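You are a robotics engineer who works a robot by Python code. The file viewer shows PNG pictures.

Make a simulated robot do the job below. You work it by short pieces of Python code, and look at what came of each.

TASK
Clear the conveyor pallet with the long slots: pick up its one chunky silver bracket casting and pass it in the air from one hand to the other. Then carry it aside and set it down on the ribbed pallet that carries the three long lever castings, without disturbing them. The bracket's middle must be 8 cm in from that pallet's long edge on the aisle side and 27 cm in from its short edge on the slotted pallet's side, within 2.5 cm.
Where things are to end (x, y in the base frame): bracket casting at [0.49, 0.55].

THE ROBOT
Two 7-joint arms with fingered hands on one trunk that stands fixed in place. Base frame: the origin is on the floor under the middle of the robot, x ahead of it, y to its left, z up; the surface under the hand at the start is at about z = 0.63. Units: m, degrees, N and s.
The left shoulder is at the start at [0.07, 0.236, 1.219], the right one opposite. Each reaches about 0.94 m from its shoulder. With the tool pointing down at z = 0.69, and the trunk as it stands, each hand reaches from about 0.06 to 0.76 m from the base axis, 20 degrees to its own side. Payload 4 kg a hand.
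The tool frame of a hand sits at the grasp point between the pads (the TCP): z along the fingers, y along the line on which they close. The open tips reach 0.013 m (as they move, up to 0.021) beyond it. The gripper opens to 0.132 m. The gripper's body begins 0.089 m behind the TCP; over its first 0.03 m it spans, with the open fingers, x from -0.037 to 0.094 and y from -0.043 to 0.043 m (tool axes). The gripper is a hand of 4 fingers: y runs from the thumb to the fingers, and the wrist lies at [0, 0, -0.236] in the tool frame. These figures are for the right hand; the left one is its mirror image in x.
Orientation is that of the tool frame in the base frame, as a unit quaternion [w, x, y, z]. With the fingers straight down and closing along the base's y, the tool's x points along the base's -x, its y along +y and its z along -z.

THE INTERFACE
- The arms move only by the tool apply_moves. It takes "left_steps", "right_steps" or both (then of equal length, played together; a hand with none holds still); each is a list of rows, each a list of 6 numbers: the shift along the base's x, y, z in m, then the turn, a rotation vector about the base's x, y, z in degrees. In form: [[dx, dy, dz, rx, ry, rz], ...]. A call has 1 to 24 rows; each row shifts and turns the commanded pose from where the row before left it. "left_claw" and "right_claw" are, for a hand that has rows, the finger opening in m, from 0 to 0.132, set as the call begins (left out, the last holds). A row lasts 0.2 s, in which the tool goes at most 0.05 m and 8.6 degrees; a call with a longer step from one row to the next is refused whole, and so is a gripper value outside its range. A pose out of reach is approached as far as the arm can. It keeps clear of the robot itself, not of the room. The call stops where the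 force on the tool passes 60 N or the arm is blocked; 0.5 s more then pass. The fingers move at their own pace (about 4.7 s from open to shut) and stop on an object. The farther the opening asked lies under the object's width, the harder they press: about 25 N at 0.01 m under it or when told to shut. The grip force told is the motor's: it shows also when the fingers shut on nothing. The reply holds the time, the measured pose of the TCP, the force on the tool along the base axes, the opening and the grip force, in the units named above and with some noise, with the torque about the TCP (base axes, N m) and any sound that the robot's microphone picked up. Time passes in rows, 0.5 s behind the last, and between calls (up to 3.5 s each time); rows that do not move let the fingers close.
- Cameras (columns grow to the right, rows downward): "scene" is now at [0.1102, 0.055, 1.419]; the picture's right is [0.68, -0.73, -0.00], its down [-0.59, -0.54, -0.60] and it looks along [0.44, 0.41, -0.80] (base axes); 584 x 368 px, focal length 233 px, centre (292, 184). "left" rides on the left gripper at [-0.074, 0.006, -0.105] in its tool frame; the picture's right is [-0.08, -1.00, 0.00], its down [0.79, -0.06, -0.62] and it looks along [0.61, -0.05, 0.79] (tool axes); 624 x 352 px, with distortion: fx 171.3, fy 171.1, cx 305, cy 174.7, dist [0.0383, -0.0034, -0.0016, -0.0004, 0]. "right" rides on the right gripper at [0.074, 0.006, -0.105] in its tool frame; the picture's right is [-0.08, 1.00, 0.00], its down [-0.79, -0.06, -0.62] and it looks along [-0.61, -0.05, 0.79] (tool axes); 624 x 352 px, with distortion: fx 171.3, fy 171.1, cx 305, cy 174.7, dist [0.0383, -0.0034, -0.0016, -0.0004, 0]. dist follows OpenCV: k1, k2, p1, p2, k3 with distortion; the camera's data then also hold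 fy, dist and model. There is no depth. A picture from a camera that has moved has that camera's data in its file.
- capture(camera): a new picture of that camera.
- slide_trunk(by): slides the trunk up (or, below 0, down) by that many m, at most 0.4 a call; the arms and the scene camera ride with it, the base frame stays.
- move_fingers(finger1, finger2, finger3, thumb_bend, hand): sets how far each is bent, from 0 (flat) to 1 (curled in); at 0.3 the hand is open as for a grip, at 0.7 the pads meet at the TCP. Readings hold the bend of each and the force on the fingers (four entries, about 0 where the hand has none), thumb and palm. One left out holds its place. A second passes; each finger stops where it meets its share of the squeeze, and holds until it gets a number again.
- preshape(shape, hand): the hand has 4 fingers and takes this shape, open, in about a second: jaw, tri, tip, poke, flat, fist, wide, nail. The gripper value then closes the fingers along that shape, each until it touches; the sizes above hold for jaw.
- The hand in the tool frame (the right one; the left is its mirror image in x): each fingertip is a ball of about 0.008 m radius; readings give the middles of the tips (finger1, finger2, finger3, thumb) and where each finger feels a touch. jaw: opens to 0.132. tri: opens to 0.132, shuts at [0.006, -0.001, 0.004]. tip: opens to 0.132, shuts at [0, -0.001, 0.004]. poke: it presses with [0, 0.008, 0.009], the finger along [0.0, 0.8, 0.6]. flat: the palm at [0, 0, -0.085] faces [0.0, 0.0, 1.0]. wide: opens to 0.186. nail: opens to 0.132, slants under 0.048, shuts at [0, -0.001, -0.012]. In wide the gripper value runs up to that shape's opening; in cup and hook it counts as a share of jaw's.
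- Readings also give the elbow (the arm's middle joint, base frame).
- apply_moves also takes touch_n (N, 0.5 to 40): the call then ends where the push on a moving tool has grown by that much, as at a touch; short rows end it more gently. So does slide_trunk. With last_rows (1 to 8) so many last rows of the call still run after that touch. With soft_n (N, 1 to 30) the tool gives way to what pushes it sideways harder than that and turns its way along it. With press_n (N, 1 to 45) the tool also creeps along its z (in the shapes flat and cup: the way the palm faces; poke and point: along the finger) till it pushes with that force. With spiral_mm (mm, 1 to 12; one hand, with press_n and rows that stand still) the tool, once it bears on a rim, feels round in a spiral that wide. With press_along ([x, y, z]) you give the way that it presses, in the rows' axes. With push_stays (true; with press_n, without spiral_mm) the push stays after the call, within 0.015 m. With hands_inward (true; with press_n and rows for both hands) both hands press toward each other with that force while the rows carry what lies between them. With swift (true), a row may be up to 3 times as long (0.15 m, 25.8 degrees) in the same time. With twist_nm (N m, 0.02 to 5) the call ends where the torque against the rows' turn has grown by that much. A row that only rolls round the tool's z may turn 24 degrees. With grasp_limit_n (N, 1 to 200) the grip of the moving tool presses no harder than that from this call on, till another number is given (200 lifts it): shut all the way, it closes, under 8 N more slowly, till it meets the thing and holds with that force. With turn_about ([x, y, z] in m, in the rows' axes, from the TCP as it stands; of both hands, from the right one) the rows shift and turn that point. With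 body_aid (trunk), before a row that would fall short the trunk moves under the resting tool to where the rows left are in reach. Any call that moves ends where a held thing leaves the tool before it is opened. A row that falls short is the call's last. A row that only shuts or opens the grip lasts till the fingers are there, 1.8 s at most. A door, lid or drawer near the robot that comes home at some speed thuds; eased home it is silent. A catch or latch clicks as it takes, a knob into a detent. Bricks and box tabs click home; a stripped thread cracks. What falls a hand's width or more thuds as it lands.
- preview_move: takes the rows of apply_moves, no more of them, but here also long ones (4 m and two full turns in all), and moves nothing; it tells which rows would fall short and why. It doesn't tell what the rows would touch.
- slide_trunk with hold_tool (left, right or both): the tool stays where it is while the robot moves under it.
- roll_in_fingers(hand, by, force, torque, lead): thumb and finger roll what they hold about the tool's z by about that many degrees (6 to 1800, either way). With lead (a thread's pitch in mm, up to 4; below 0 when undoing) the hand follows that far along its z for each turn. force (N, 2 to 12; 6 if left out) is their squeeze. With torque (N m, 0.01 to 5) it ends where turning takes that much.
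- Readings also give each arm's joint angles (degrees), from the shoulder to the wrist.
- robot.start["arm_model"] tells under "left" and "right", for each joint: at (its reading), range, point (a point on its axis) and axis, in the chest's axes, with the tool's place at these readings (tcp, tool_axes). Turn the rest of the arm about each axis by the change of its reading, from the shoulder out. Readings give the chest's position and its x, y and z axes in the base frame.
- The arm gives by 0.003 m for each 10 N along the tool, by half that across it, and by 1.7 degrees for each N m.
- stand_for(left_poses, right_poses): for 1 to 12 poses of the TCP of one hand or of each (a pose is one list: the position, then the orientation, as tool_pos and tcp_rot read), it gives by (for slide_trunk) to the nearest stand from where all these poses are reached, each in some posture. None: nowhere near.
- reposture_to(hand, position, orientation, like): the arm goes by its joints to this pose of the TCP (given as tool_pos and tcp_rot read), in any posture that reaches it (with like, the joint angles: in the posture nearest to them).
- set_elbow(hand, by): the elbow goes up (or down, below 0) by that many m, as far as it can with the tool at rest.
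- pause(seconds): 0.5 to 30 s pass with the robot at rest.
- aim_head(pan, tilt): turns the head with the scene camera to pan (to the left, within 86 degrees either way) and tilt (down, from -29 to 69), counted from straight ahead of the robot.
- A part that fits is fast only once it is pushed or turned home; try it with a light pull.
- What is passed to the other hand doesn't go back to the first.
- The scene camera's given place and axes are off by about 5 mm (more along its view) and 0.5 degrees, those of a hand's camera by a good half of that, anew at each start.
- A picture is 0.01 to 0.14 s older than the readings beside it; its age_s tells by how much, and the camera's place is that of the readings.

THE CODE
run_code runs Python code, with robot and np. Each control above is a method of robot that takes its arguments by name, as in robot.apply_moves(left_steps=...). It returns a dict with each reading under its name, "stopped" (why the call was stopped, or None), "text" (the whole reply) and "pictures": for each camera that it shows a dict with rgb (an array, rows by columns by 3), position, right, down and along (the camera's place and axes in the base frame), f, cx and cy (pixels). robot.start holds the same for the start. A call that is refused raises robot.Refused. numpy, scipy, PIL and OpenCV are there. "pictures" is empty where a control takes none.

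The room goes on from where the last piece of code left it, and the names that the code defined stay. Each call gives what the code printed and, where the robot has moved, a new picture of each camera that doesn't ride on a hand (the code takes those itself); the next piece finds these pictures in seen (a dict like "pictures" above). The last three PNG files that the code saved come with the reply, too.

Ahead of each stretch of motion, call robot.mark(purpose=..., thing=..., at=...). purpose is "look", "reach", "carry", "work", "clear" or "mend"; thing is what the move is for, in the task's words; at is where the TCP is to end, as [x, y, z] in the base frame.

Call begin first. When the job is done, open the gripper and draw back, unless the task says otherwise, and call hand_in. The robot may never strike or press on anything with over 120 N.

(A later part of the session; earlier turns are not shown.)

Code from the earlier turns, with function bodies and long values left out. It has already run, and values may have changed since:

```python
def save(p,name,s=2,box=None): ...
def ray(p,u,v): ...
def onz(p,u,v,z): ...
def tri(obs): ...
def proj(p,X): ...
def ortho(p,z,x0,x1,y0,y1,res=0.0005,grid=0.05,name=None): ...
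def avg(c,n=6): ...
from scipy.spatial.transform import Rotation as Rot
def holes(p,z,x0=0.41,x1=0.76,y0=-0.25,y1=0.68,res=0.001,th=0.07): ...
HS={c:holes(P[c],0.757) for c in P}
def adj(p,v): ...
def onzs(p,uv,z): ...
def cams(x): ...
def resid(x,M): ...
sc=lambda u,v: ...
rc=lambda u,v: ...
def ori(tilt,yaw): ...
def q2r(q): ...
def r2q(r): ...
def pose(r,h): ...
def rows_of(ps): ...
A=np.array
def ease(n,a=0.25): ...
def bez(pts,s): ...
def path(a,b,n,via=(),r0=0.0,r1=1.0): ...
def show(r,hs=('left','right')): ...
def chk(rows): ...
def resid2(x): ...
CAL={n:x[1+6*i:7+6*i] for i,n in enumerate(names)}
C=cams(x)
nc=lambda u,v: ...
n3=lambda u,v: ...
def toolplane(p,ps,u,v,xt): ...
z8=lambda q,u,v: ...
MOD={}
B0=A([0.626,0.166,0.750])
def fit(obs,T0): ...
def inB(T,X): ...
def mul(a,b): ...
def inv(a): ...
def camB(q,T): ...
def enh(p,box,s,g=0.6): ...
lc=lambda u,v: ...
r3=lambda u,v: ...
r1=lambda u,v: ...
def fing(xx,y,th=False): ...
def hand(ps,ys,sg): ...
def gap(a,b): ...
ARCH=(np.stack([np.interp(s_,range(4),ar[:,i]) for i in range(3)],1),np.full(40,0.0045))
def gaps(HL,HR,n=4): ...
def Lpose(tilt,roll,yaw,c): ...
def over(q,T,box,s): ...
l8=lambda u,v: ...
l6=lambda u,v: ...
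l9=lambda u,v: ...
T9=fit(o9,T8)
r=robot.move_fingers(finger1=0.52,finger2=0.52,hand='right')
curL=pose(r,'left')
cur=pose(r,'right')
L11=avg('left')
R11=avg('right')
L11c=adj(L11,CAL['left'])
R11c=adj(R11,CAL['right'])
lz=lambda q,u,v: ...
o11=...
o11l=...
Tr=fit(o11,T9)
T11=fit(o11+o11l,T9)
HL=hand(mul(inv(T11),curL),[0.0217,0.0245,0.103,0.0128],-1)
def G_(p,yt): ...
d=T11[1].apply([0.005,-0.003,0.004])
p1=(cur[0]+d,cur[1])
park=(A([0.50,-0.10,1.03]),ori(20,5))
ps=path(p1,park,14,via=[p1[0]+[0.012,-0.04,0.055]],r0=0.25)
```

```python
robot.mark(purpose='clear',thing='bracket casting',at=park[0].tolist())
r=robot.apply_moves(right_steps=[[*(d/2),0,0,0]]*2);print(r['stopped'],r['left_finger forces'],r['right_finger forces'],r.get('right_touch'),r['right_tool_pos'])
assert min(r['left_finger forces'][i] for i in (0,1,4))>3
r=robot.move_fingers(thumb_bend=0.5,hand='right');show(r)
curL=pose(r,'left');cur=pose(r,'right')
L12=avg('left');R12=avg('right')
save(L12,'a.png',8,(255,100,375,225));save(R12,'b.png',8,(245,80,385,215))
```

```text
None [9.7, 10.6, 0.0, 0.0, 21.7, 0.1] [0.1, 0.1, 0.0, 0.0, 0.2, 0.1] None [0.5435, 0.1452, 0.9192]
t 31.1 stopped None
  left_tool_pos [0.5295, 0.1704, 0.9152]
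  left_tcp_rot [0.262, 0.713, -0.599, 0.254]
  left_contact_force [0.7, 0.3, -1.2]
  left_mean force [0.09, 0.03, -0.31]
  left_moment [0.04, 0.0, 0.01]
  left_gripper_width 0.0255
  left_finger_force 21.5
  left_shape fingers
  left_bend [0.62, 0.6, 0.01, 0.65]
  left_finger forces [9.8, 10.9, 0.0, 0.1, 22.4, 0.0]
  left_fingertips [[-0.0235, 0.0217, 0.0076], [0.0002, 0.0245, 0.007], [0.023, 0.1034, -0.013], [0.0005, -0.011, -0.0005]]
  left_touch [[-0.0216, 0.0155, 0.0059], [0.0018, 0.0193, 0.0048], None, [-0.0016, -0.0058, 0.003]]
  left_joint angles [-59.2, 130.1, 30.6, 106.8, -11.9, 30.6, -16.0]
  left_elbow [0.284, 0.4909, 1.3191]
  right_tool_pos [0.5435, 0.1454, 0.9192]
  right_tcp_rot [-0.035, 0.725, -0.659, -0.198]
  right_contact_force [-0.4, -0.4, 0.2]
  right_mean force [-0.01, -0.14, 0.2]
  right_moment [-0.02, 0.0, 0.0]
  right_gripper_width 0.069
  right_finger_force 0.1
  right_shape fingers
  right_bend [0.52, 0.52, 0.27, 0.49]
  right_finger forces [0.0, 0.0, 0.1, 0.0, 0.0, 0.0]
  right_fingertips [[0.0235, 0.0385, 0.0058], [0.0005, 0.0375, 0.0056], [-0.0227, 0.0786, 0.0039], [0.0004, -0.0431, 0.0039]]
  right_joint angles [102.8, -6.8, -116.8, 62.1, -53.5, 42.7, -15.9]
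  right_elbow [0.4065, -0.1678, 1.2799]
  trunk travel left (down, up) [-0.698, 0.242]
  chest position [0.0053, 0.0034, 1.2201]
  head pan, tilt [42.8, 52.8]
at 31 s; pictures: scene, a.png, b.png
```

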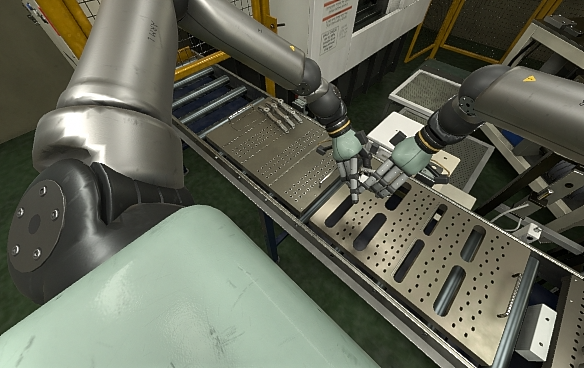

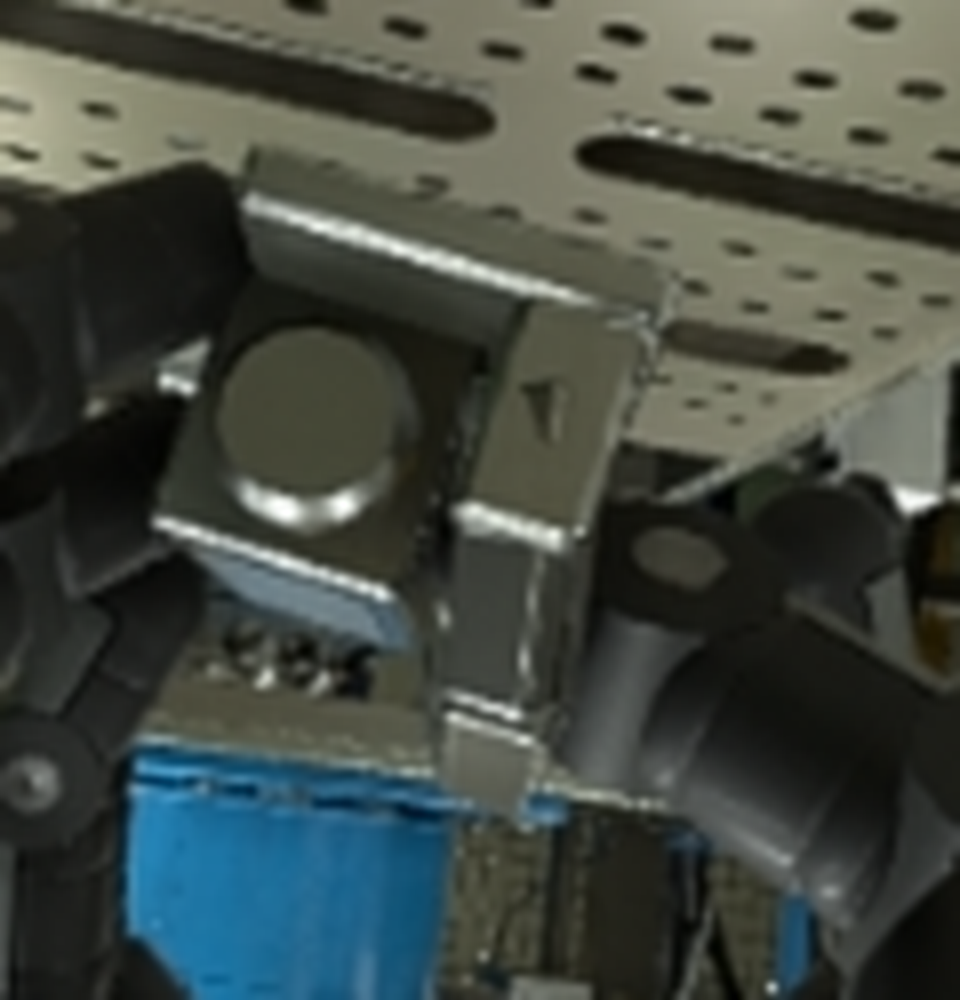

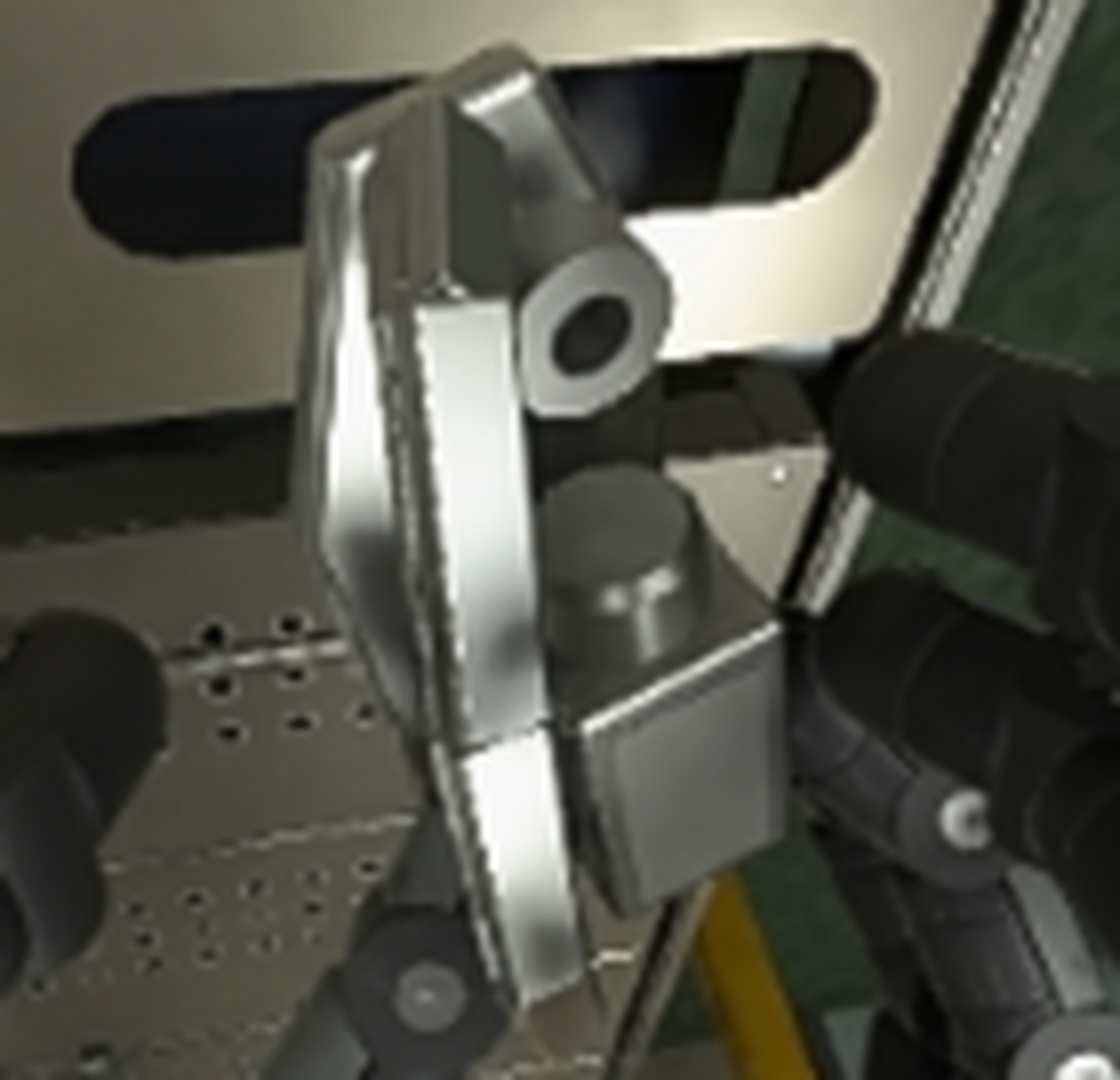

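```python
L12c=adj(L12,CAL['left']);R12c=adj(R12,CAL['right'])
o12=[(k,z8(R12c,*uv)) for k,uv in dict(boss=(593,334),NR=(784,622),FR=(583,729),NL=(786,843),FL=(622,915),k1=(502,738),k0=(461,303),tipNR=(528,73)).items()]
o12l=[(k,lz(L12c,*uv)) for k,uv in dict(NL=(154,520),FL=(400,598),baseNL=(243,200),baseFL=(660,328),k3=(502,708),NR=(207,578),FR=(412,650)).items()]
fit(o12,T11);T12=fit(o12+o12l,T11)
LinB=mul(inv(T12),curL);print('L z in B',LinB[1].apply([0,0,1]))
print('corner',onz(C['left'],917/2.5,141/2.5,0.750))
TP=(A([0.487,0.553,0.750]),Rot.from_euler('z',92,degrees=True));pl=mul(TP,LinB);print(pl[0])
print('tips',pl[0]+pl[1].apply(r['left_fingertips']+[[-0.03,0.023,0.019]]))
print('cam corners',pl[0]+pl[1].apply([[-0.094,0.025,-0.089],[-0.094,-0.02,-0.089],[0,0,-0.236]]))
ab=(pl[0]+[0,0,0.04],pl[1])
lp=path(curL,ab,20,via=[curL[0]+[0.0,0.15,0.01],ab[0]+[0,-0.02,0.09]],r1=0.92)
ll=[[0]*6]*4+rows_of(lp);chk(ll)
park=(A([0.47,-0.12,1.02]),ori(20,10))
rr=rows_of(path(cur,park,14,via=[cur[0]+[0.012,-0.04,0.055]],r0=0.25))+[[0]*6]*10;chk(rr)
print([np.round(mul(p,inv(LinB))[0],3).tolist() for p in lp[::2]])
print(robot.preview_move(left_steps=ll,right_steps=rr)['text'])
print(robot.preview_move(left_steps=ll[4:]+rows_of([ab,pl,(pl[0]+[-0.03,0,0.05],pl[1]),(pl[0]+[-0.03,-0.02,0.18],pl[1])]))['text'])
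```

```text
rms 0.7048628943077153 [0.5405 0.1512 0.8899] [  2.9021 -11.8571  20.5281]
rms 1.1197823173179362 [0.5417 0.1493 0.8925] [  3.4969 -12.7004  20.1185]
L z in B [-0.348  -0.6674 -0.6584]
corner [0.4029 0.2843 0.75  ]
[0.4624 0.5532 0.7725]
tips [[0.447  0.5284 0.7573]
 [0.463  0.5278 0.775 ]
 [0.4519 0.4617 0.8264]
 [0.4644 0.5637 0.7701]
 [0.4499 0.523  0.7456]]
cam corners [[0.3306 0.5512 0.7727]
 [0.3385 0.5936 0.7599]
 [0.3022 0.6297 0.9279]]
24 0.03071542046566621 4.83637587951331
24 0.03585773193667572 1.4389627262954867
[[0.542, 0.149, 0.893], [0.542, 0.167, 0.894], [0.542, 0.214, 0.895], [0.537, 0.276, 0.894], [0.528, 0.339, 0.889], [0.518, 0.399, 0.88], [0.508, 0.453, 0.866], [0.498, 0.499, 0.847], [0.49, 0.534, 0.823], [0.487, 0.55, 0.8], [0.487, 0.553, 0.79]]
every row is in reach
left fingertips at the last pose, as now bent (base frame): [[0.447, 0.53, 0.798], [0.463, 0.529, 0.815], [0.452, 0.462, 0.866], [0.463, 0.564, 0.81]]
right fingertips at the last pose, as now bent (base frame): [[0.436, -0.147, 1.007], [0.432, -0.126, 1.016], [0.389, -0.112, 1.025], [0.512, -0.112, 1.017]]
every row is in reach
left fingertips at the last pose, as now bent (base frame): [[0.417, 0.51, 0.938], [0.433, 0.509, 0.955], [0.422, 0.442, 1.006], [0.433, 0.544, 0.95]]
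at 31 s; pictures: scene
```

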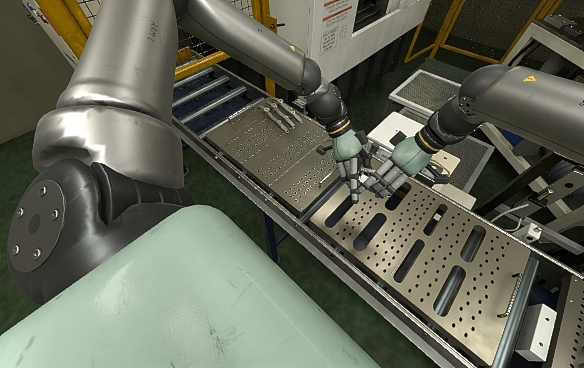

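```python
TP=(A([0.486,0.553,0.751]),Rot.from_euler('z',92,degrees=True)*Rot.from_euler('x',2,degrees=True));pl=mul(TP,LinB)
ab=(pl[0]+[0,0,0.03],pl[1])
lp=path(curL,ab,20,via=[curL[0]+[0.0,0.15,0.01],ab[0]+[0,-0.02,0.09]],r1=0.92)
ll=[[0]*6]*4+rows_of(lp)
robot.mark(purpose='carry',thing='bracket casting',at=pl[0].tolist())
r=robot.apply_moves(left_steps=ll,right_steps=rr);show(r)
curL=pose(r,'left');cur=pose(r,'right');print(ab[0]-curL[0])
L13=avg('left');S13=avg('scene')
save(L13,'a.png',8,(255,100,375,225));save(L13,'b.png',2.5);save(S13,'c.png',7,(180,70,340,220))
```

```text
t 36.1 stopped None
  left_tool_pos [0.4609, 0.5525, 0.8049]
  left_tcp_rot [0.165, 0.917, -0.022, 0.362]
  left_contact_force [-1.2, -0.2, -1.7]
  left_moment [0.01, 0.05, -0.01]
  left_gripper_width 0.0255
  left_finger_force 21.5
  left_shape fingers
  left_bend [0.62, 0.6, 0.01, 0.65]
  left_finger forces [9.6, 10.9, 0.0, 0.1, 22.0, 0.0]
  left_fingertips [[-0.0235, 0.0217, 0.0076], [0.0002, 0.0245, 0.007], [0.023, 0.1034, -0.013], [0.0005, -0.011, -0.0005]]
  left_touch [[-0.0221, 0.0162, 0.0067], [0.0006, 0.0191, 0.0049], None, [-0.0009, -0.006, 0.002]]
  left_joint angles [-35.6, 58.6, 33.2, 91.5, -51.4, 9.6, -25.5]
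  left_elbow [-0.0047, 0.5423, 1.0703]
  right_tool_pos [0.4691, -0.1191, 1.0228]
  right_tcp_rot [-0.11, 0.755, -0.633, -0.133]
  right_contact_force [0.8, -0.1, 0.6]
  right_moment [0.03, 0.0, 0.0]
  right_gripper_width 0.0691
  right_finger_force 0.0
  right_shape fingers
  right_bend [0.52, 0.52, 0.27, 0.49]
  right_finger forces [0.0, 0.1, 0.1, 0.0, 0.1, 0.0]
  right_fingertips [[0.0235, 0.0385, 0.0058], [0.0005, 0.0375, 0.0056], [-0.0227, 0.0786, 0.0039], [0.0004, -0.0431, 0.0039]]
  right_joint angles [123.8, 43.4, -116.1, 115.9, -58.2, 29.9, -22.5]
  right_elbow [0.3042, -0.4518, 1.3615]
  left joints allow a turn about the tool's z of [160.0, -210.0]
  right joints allow a turn about the tool's z of [200.0, -160.0]
  trunk travel left (down, up) [-0.698, 0.242]
  chest position [0.0025, 0.0013, 1.2195]
  head pan, tilt [42.8, 52.8]
[ 0.0013  0.0007 -0.0006]
at 36 s; pictures: scene, a.png, b.png, c.png
```

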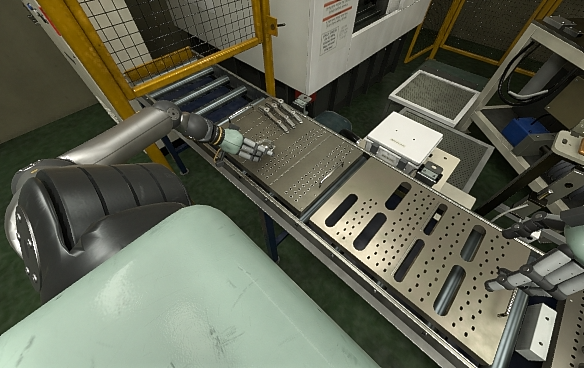

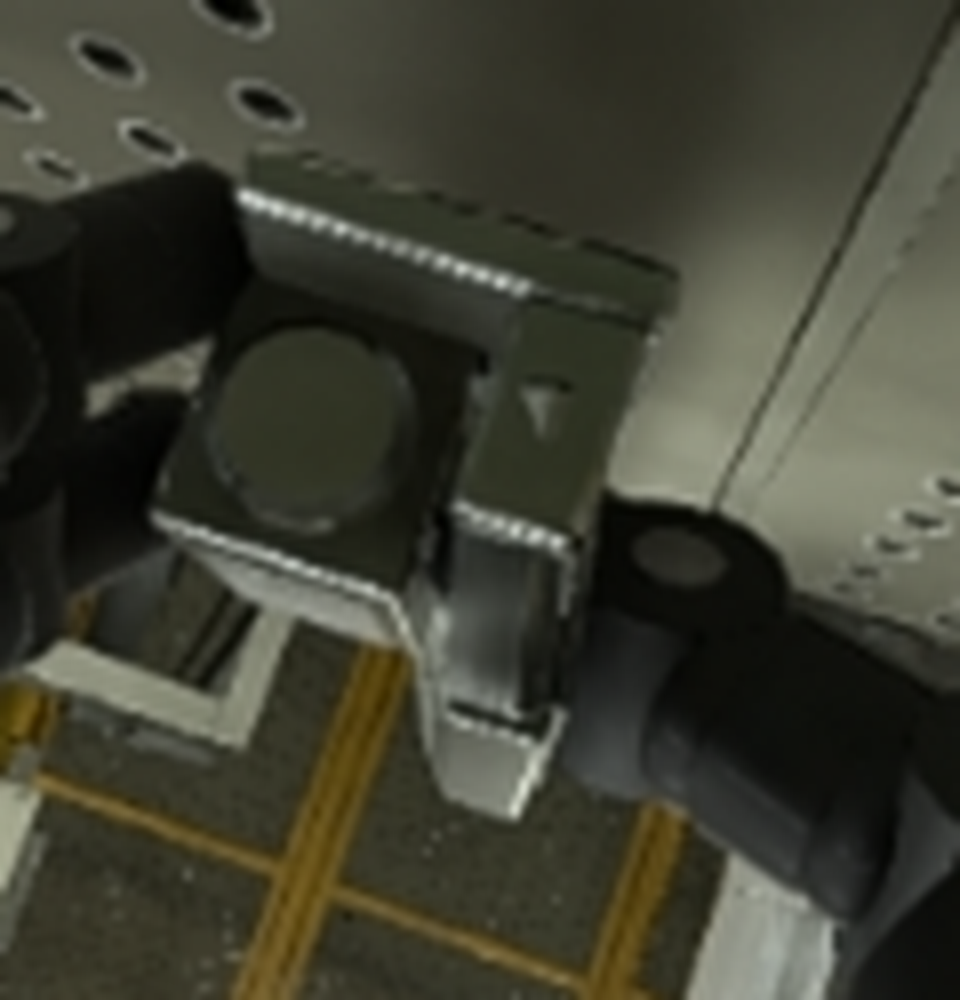

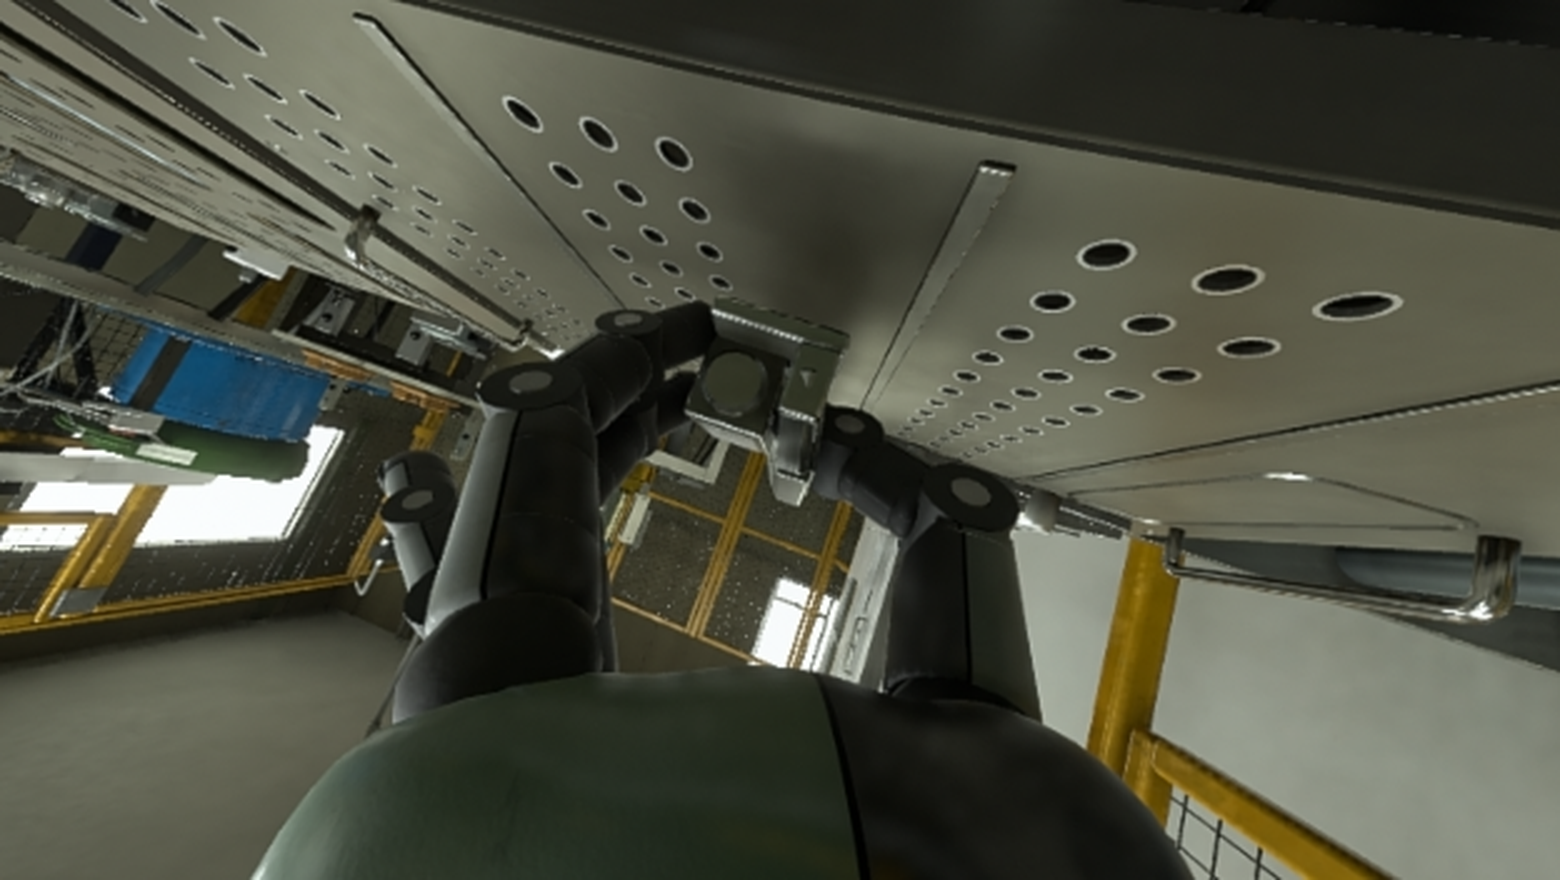

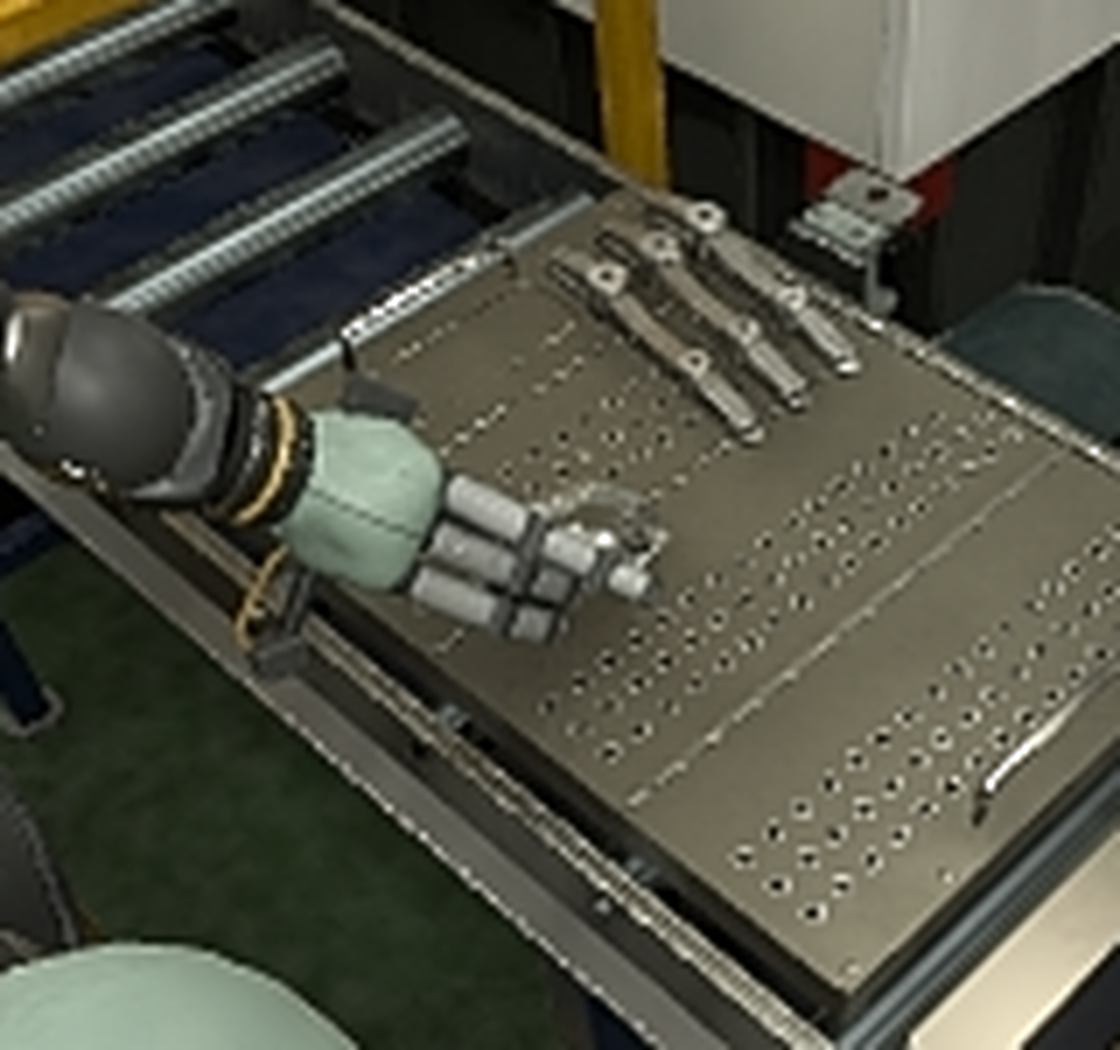

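```python
L13c=adj(L13,CAL['left'])
print([onz(L13c,u/2.5,v/2.5,0.750) for u,v in [(673,153),(1106,253),(997,166),(900,120)]])
robot.mark(purpose='carry',thing='bracket casting',at=pl[0].tolist())
r=robot.apply_moves(left_steps=[[0.0003,0.0001,-0.005,0,0,0]]*4+[[0,0,-0.003,0,0,0]]+[[0,0,-0.002,0,0,0]]*7,touch_n=2.5);show(r,['left'])
curL=pose(r,'left');T14=mul(curL,inv(LinB));print(T14[0],T14[1].as_euler('ZXY',degrees=True))
L14=avg('left');save(L14,'a.png',8,(255,100,375,225));save(L14,'b.png',2.5)
```

```text
[array([0.4338, 0.5131, 0.75  ]), array([0.4344, 0.6242, 0.75  ]), array([0.4173, 0.5926, 0.75  ]), array([0.4114, 0.5711, 0.75  ])]
t 38.3 stopped stopped in row 8 (left hand): the force on the tool changed by as much as was asked; the commanded pose now lies on the row's line, as far along as the tool got
  left_tool_pos [0.4642, 0.5542, 0.7805]
  left_tcp_rot [0.165, 0.918, -0.022, 0.361]
  left_contact_force [0.1, 0.0, -1.4]
  left_moment [-0.02, 0.01, -0.01]
  left_gripper_width 0.0255
  left_finger_force 21.5
  left_shape fingers
  left_bend [0.62, 0.6, 0.01, 0.65]
  left_finger forces [9.6, 10.9, 0.1, 0.1, 21.7, 0.1]
  left_fingertips [[-0.0235, 0.0217, 0.0076], [0.0002, 0.0245, 0.007], [0.023, 0.1034, -0.013], [0.0005, -0.011, -0.0005]]
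  left_touch [[-0.0229, 0.0152, 0.0066], [0.0011, 0.0189, 0.0054], None, [-0.0013, -0.0062, 0.0021]]
  left_joint angles [-32.6, 58.5, 27.6, 88.0, -48.9, 10.3, -27.8]
  left_elbow [0.0023, 0.5379, 1.0622]
  left joints allow a turn about the tool's z of [160.0, -220.0]
  trunk travel left (down, up) [-0.699, 0.241]
  chest position [0.0026, 0.0013, 1.2195]
  head pan, tilt [42.8, 52.8]
  stopped in row 8 (left hand) the force on the tool changed by as much as was asked; the commanded pose now lies on the row's line, as far along as the tool got
[0.4879 0.5543 0.7571] [92.3114  2.1926 -0.2805]
at 38 s; pictures: scene, a.png, b.png
```

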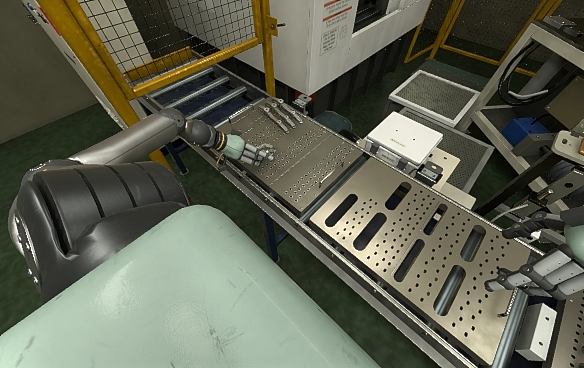

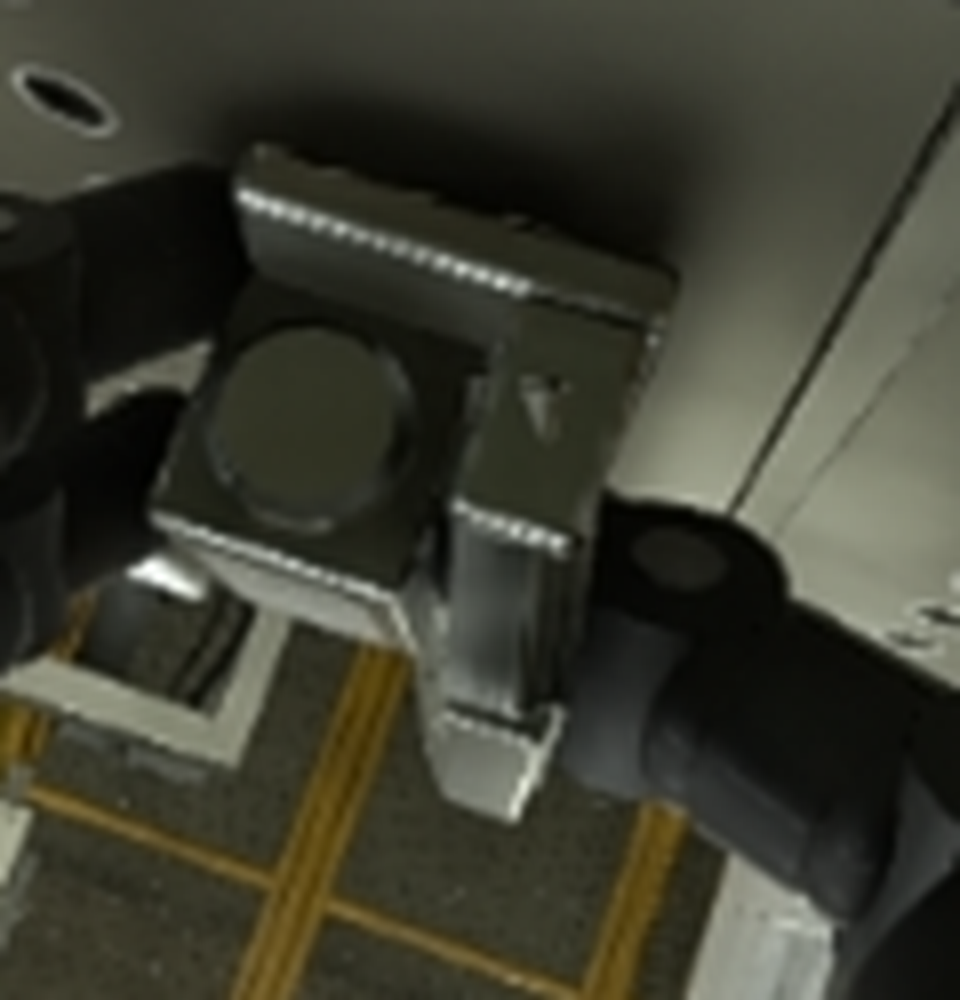

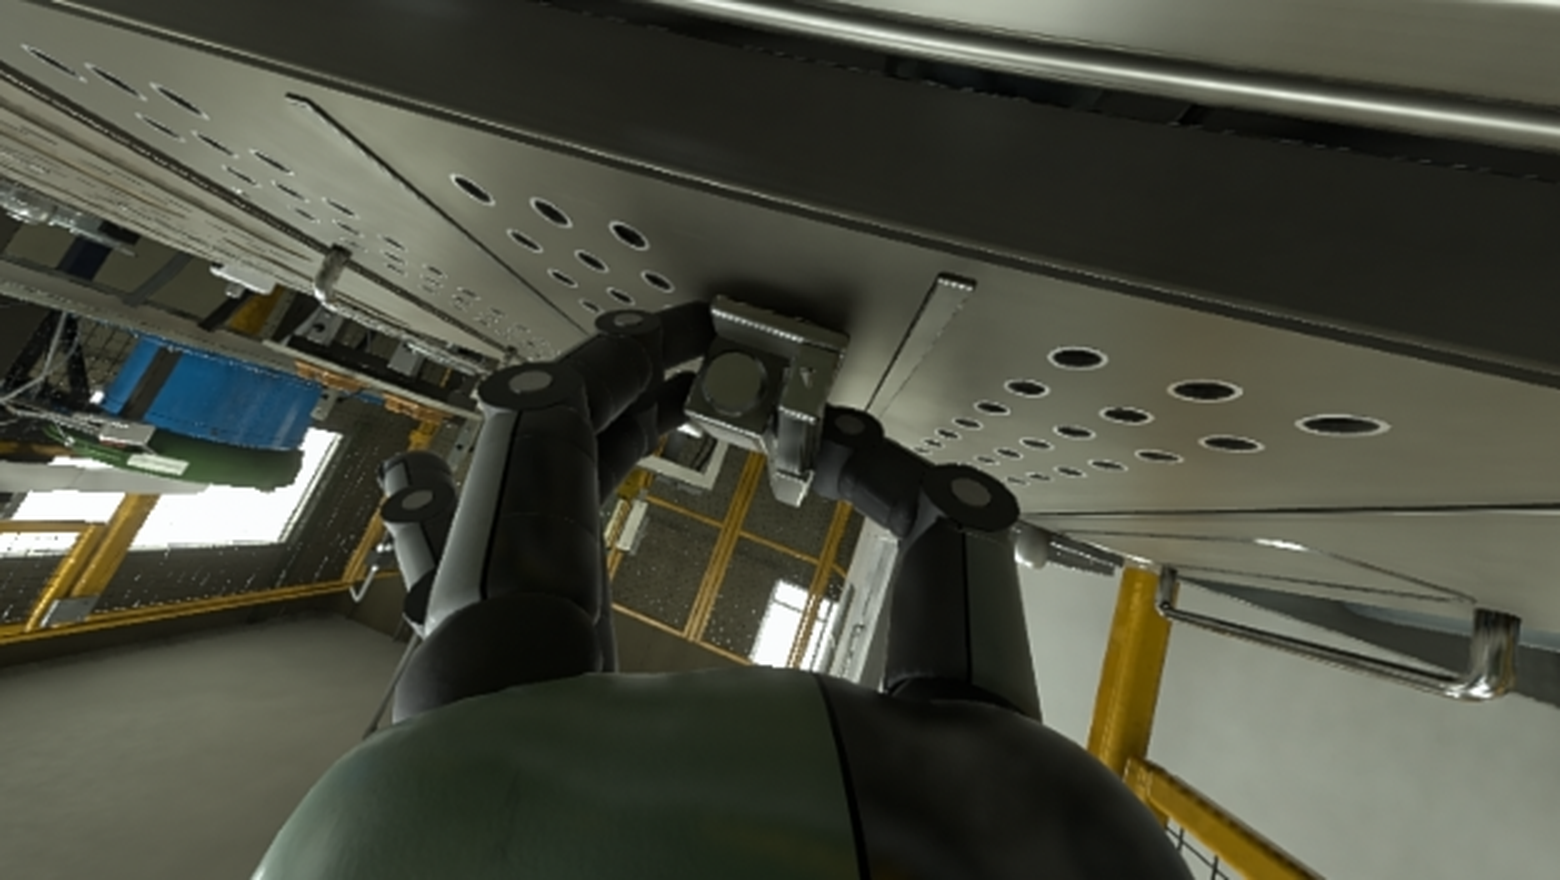

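```python
L14c=adj(L14,CAL['left']);print(L14c['position'])
for a,b in [((673,153),(629,235)),((1106,253),(1077,357)),((1228,279),(1204,391)),((597,133),(550,212)),((1357,305),(1342,425))]:
    print(tri([(L13c,a[0]/2.5,a[1]/2.5),(L14c,b[0]/2.5,b[1]/2.5)]))
W=onzs(C['left'],HS['left'][1],0.750);print(W[(W[:,0]<0.435)&(W[:,1]>0.45)])
for z in (0.750,0.754,0.758): print(z,[onz(L14c,u/2.5,v/2.5,z)[:2] for u,v in [(472,190),(629,235),(1077,357),(1342,425)]],'bottom corners',onz(*lz(L14c,250,143),z)[:2],onz(*lz(L14c,680,272),z)[:2])
print('model corners',T14[0]+T14[1].apply(A([[0.6145,0.2164,0.75],[0.649,0.2135,0.75],[0.612,0.113,0.75]])-B0))
print('f1 nail',curL[0]+curL[1].apply([-0.030,0.0225,0.0195]))
```

```text
[0.3375 0.5796 0.8049]
(array([0.4293, 0.5158, 0.7536]), [np.float64(0.00018536169718218033), np.float64(0.0001853616971821256)])
(array([0.4319, 0.6225, 0.7523]), [np.float64(0.0004938226887099241), np.float64(0.0004938226887098094)])
(array([0.432 , 0.6464, 0.7525]), [np.float64(0.0005463952816999419), np.float64(0.0005463952816999482)])
(array([0.4287, 0.4939, 0.7538]), [np.float64(0.00014876150700502436), np.float64(0.00014876150700511134)])
(array([0.4327, 0.6695, 0.7521]), [np.float64(0.0004499005591300917), np.float64(0.0004499005591302524)])
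[[0.4252 0.666  0.75  ]
 [0.4254 0.6439 0.75  ]
 [0.4254 0.6206 0.75  ]
 [0.4251 0.5148 0.75  ]
 [0.4252 0.4926 0.75  ]
 [0.4251 0.4691 0.75  ]]
0.75 [array([0.4358, 0.4623]), array([0.4356, 0.5113]), array([0.4361, 0.6239]), array([0.4368, 0.6728])] bottom corners [0.4551 0.5317] [0.4562 0.574 ]
0.754 [array([0.4287, 0.4709]), array([0.4284, 0.5162]), array([0.4289, 0.6207]), array([0.4296, 0.666 ])] bottom corners [0.4466 0.5352] [0.4475 0.5744]
0.758 [array([0.4215, 0.4794]), array([0.4213, 0.5212]), array([0.4218, 0.6175]), array([0.4223, 0.6592])] bottom corners [0.438  0.5387] [0.4389 0.5748]
model corners [[0.438  0.5407 0.7589]
 [0.4395 0.5753 0.759 ]
 [0.5414 0.5424 0.755 ]]
f1 nail [0.4512 0.5244 0.7535]
at 38 s; pictures: none, as the robot has not moved
```

```python
robot.mark(purpose='carry',thing='bracket casting',at=(curL[0]+[0,0,-0.004]).tolist())
r=robot.move_fingers(finger1=0.44,hand='left');print(r['stopped'],r['left_finger forces'],r['left_mean force'],r['left_fingertips'])
ax=T14[1].apply([1,0,0])
r=robot.apply_moves(left_steps=[[-0.0003,-0.0002,-0.0013,*(ax*-0.5)]]*4,touch_n=3);show(r,['left'])
curL=pose(r,'left');T15=mul(curL,inv(LinB));print(T15[0],T15[1].as_euler('ZXY',degrees=True))
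L15=avg('left');save(L15,'a.png',8,(255,100,375,225))
```

```text
None [0.0, 15.5, 0.1, 0.0, 15.4, 0.0] [-0.14, 0.46, -1.31] [[-0.0232, 0.0477, 0.0077], [-0.0005, 0.0291, 0.0081], [0.023, 0.1034, -0.013], [0.0006, -0.0051, -0.0038]]
t 40.3 stopped None
  left_tool_pos [0.4616, 0.5523, 0.7743]
  left_tcp_rot [0.166, 0.911, -0.024, 0.378]
  left_contact_force [-0.2, -0.4, -1.0]
  left_moment [0.01, 0.03, 0.0]
  left_gripper_width 0.045
  left_finger_force 15.4
  left_shape fingers
  left_bend [0.45, 0.56, 0.01, 0.67]
  left_finger forces [0.0, 15.7, 0.0, 0.1, 15.6, 0.1]
  left_fingertips [[-0.0228, 0.05, 0.007], [-0.0005, 0.0291, 0.0081], [0.023, 0.1034, -0.013], [0.0001, -0.0047, -0.0035]]
  left_touch [None, [0.0, 0.0249, 0.0059], None, [0.0007, 0.0006, -0.001]]
  left_joint angles [-33.0, 56.8, 27.5, 87.7, -47.2, 11.3, -29.9]
  left_elbow [-0.0063, 0.5354, 1.0513]
  left joints allow a turn about the tool's z of [160.0, -220.0]
  trunk travel left (down, up) [-0.699, 0.241]
  chest position [0.0025, 0.0013, 1.2195]
  head pan, tilt [42.8, 52.8]
[0.4861 0.5523 0.7518] [92.3578  0.0908  0.0029]
at 40 s; pictures: scene, a.png
```

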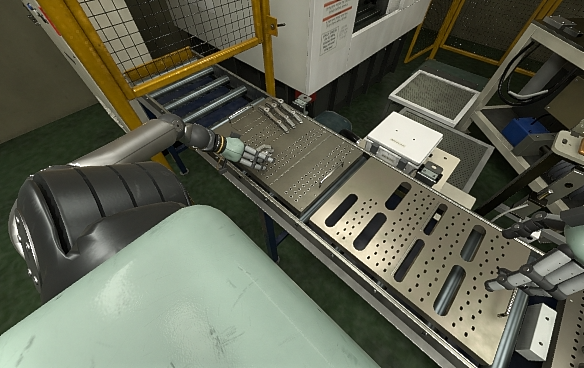

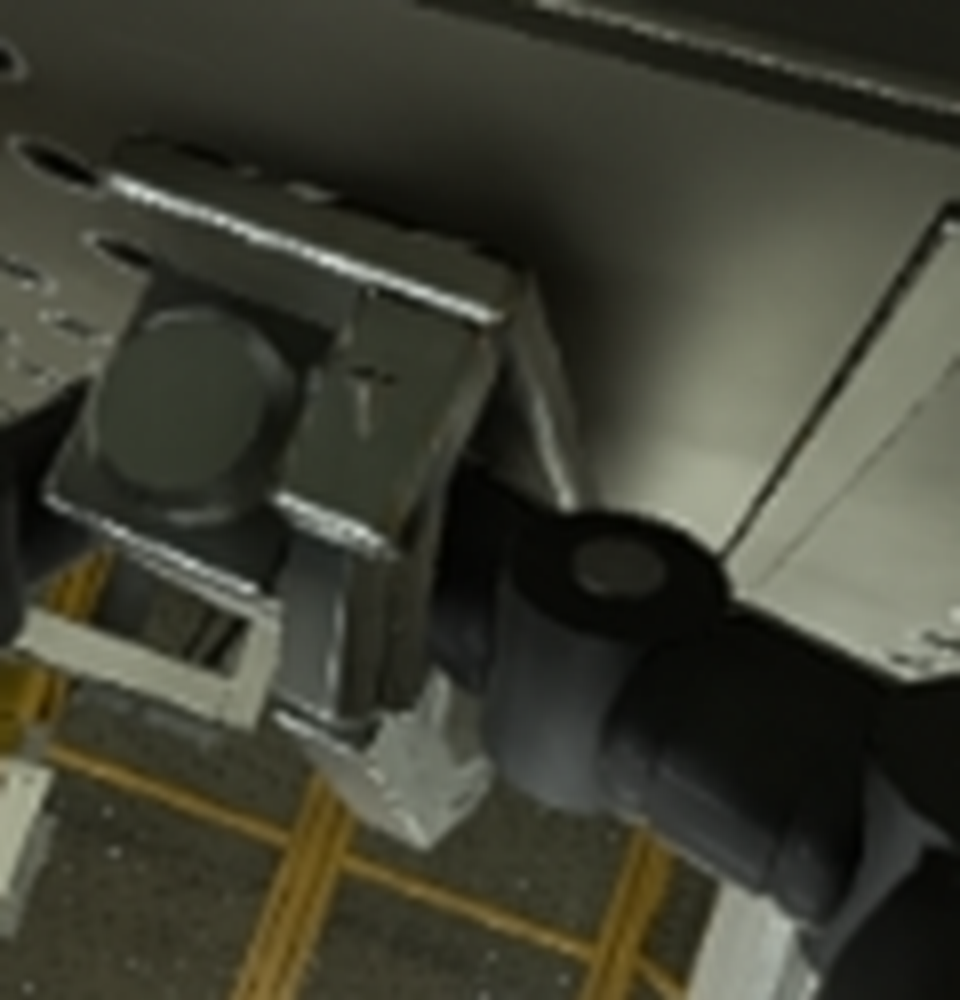

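```python
L15c=adj(L15,CAL['left'])
# end-face features, taken over from the last well-known pose
MOD['bNL']=A([0.6145,0.2164,0.75]);MOD['bFL']=A([0.649,0.2135,0.75])
def onend(q,T,u,v,y0,x0):
    o,d=ray(*lz(camB(q,T),u,v));n=A([0.09,1,0]);return o+d*((A([x0,y0,0])-o)@n)/(d@n)
MOD['k4a']=onend(L14c,T14,455,507,0.215,0.64);MOD['k4b']=onend(L14c,T14,570,545,0.215,0.64);MOD['k3a']=onend(L14c,T14,447,712,0.208,0.645);MOD['cc']=onend(L14c,T14,305,420,0.208,0.62)
T15=fit([(k,lz(L15c,*uv)) for k,uv in dict(bNL=(130,132),bFL=(530,272),baseNL=(107,180),baseFL=(505,322),NL=(47,497),k4a=(275,497),k4b=(392,552),k3a=(275,713),cc=(180,397),k2=(420,835)).items()],T15)
print(T15[1].as_euler('ZXY',degrees=True))
print('corners',T15[0]+T15[1].apply(A([[0.6145,0.2164,0.75],[0.649,0.2135,0.75],[0.606,0.113,0.75],[0.622,0.112,0.75],[0.644,0.17,0.75],[0.602,0.14,0.75]])-B0))
print(inB(T15,curL[0]+curL[1].apply(r['left_fingertips'])))
```

```text
rms 0.9330839752936988 [0.4756 0.5555 0.7504] [ 11.1084   0.7861 104.874 ]
[105.5578   6.3675  -7.2536]
corners [[0.4303 0.5311 0.7545]
 [0.4243 0.5649 0.7585]
 [0.5314 0.5505 0.742 ]
 [0.5283 0.5661 0.7439]
 [0.4673 0.5717 0.7531]
 [0.5066 0.5394 0.7445]]
[[0.5845 0.215  0.7677]
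 [0.6008 0.191  0.7773]
 [0.5509 0.2228 0.8322]
 [0.6353 0.183  0.7722]]
at 40 s; pictures: none, as the robot has not moved
```

```python
robot.mark(purpose='carry',thing='bracket casting',at=(curL[0]+[0,0,-0.003]).tolist())
r=robot.apply_moves(left_steps=[[0,0,-0.001,0,0,0]]*5,touch_n=4);show(r,['left'])
curL=pose(r,'left')
L16=avg('left');save(L16,'a.png',8,(245,100,375,225));save(L16,'b.png',2.5);S16=avg('scene');save(S16,'c.png',10,(205,115,305,190))
```

```text
t 41.8 stopped stopped in row 5 (left hand): the force on the tool changed by as much as was asked; the commanded pose now lies on the row's line, as far along as the tool got
  left_tool_pos [0.4617, 0.553, 0.7726]
  left_tcp_rot [0.166, 0.911, -0.024, 0.378]
  left_contact_force [-0.4, 0.7, -1.1]
  left_moment [-0.03, 0.01, -0.02]
  left_gripper_width 0.0443
  left_finger_force 15.4
  left_shape fingers
  left_bend [0.45, 0.56, 0.01, 0.68]
  left_finger forces [0.0, 15.5, 0.0, 0.0, 15.5, 0.0]
  left_fingertips [[-0.0228, 0.05, 0.007], [0.0001, 0.0302, 0.008], [0.023, 0.1034, -0.013], [-0.0005, -0.0036, -0.0052]]
  left_touch [None, [0.0003, 0.0251, 0.0055], None, [-0.001, 0.0018, -0.0007]]
  left_joint angles [-32.9, 56.9, 27.3, 87.5, -47.2, 11.4, -30.0]
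  left_elbow [0.0001, 0.5334, 1.0553]
  left joints allow a turn about the tool's z of [160.0, -220.0]
  trunk travel left (down, up) [-0.699, 0.241]
  chest position [0.0024, 0.0012, 1.2195]
  head pan, tilt [42.8, 52.8]
  stopped in row 5 (left hand) the force on the tool changed by as much as was asked; the commanded pose now lies on the row's line, as far along as the tool got
at 42 s; pictures: scene, a.png, b.png, c.png
```

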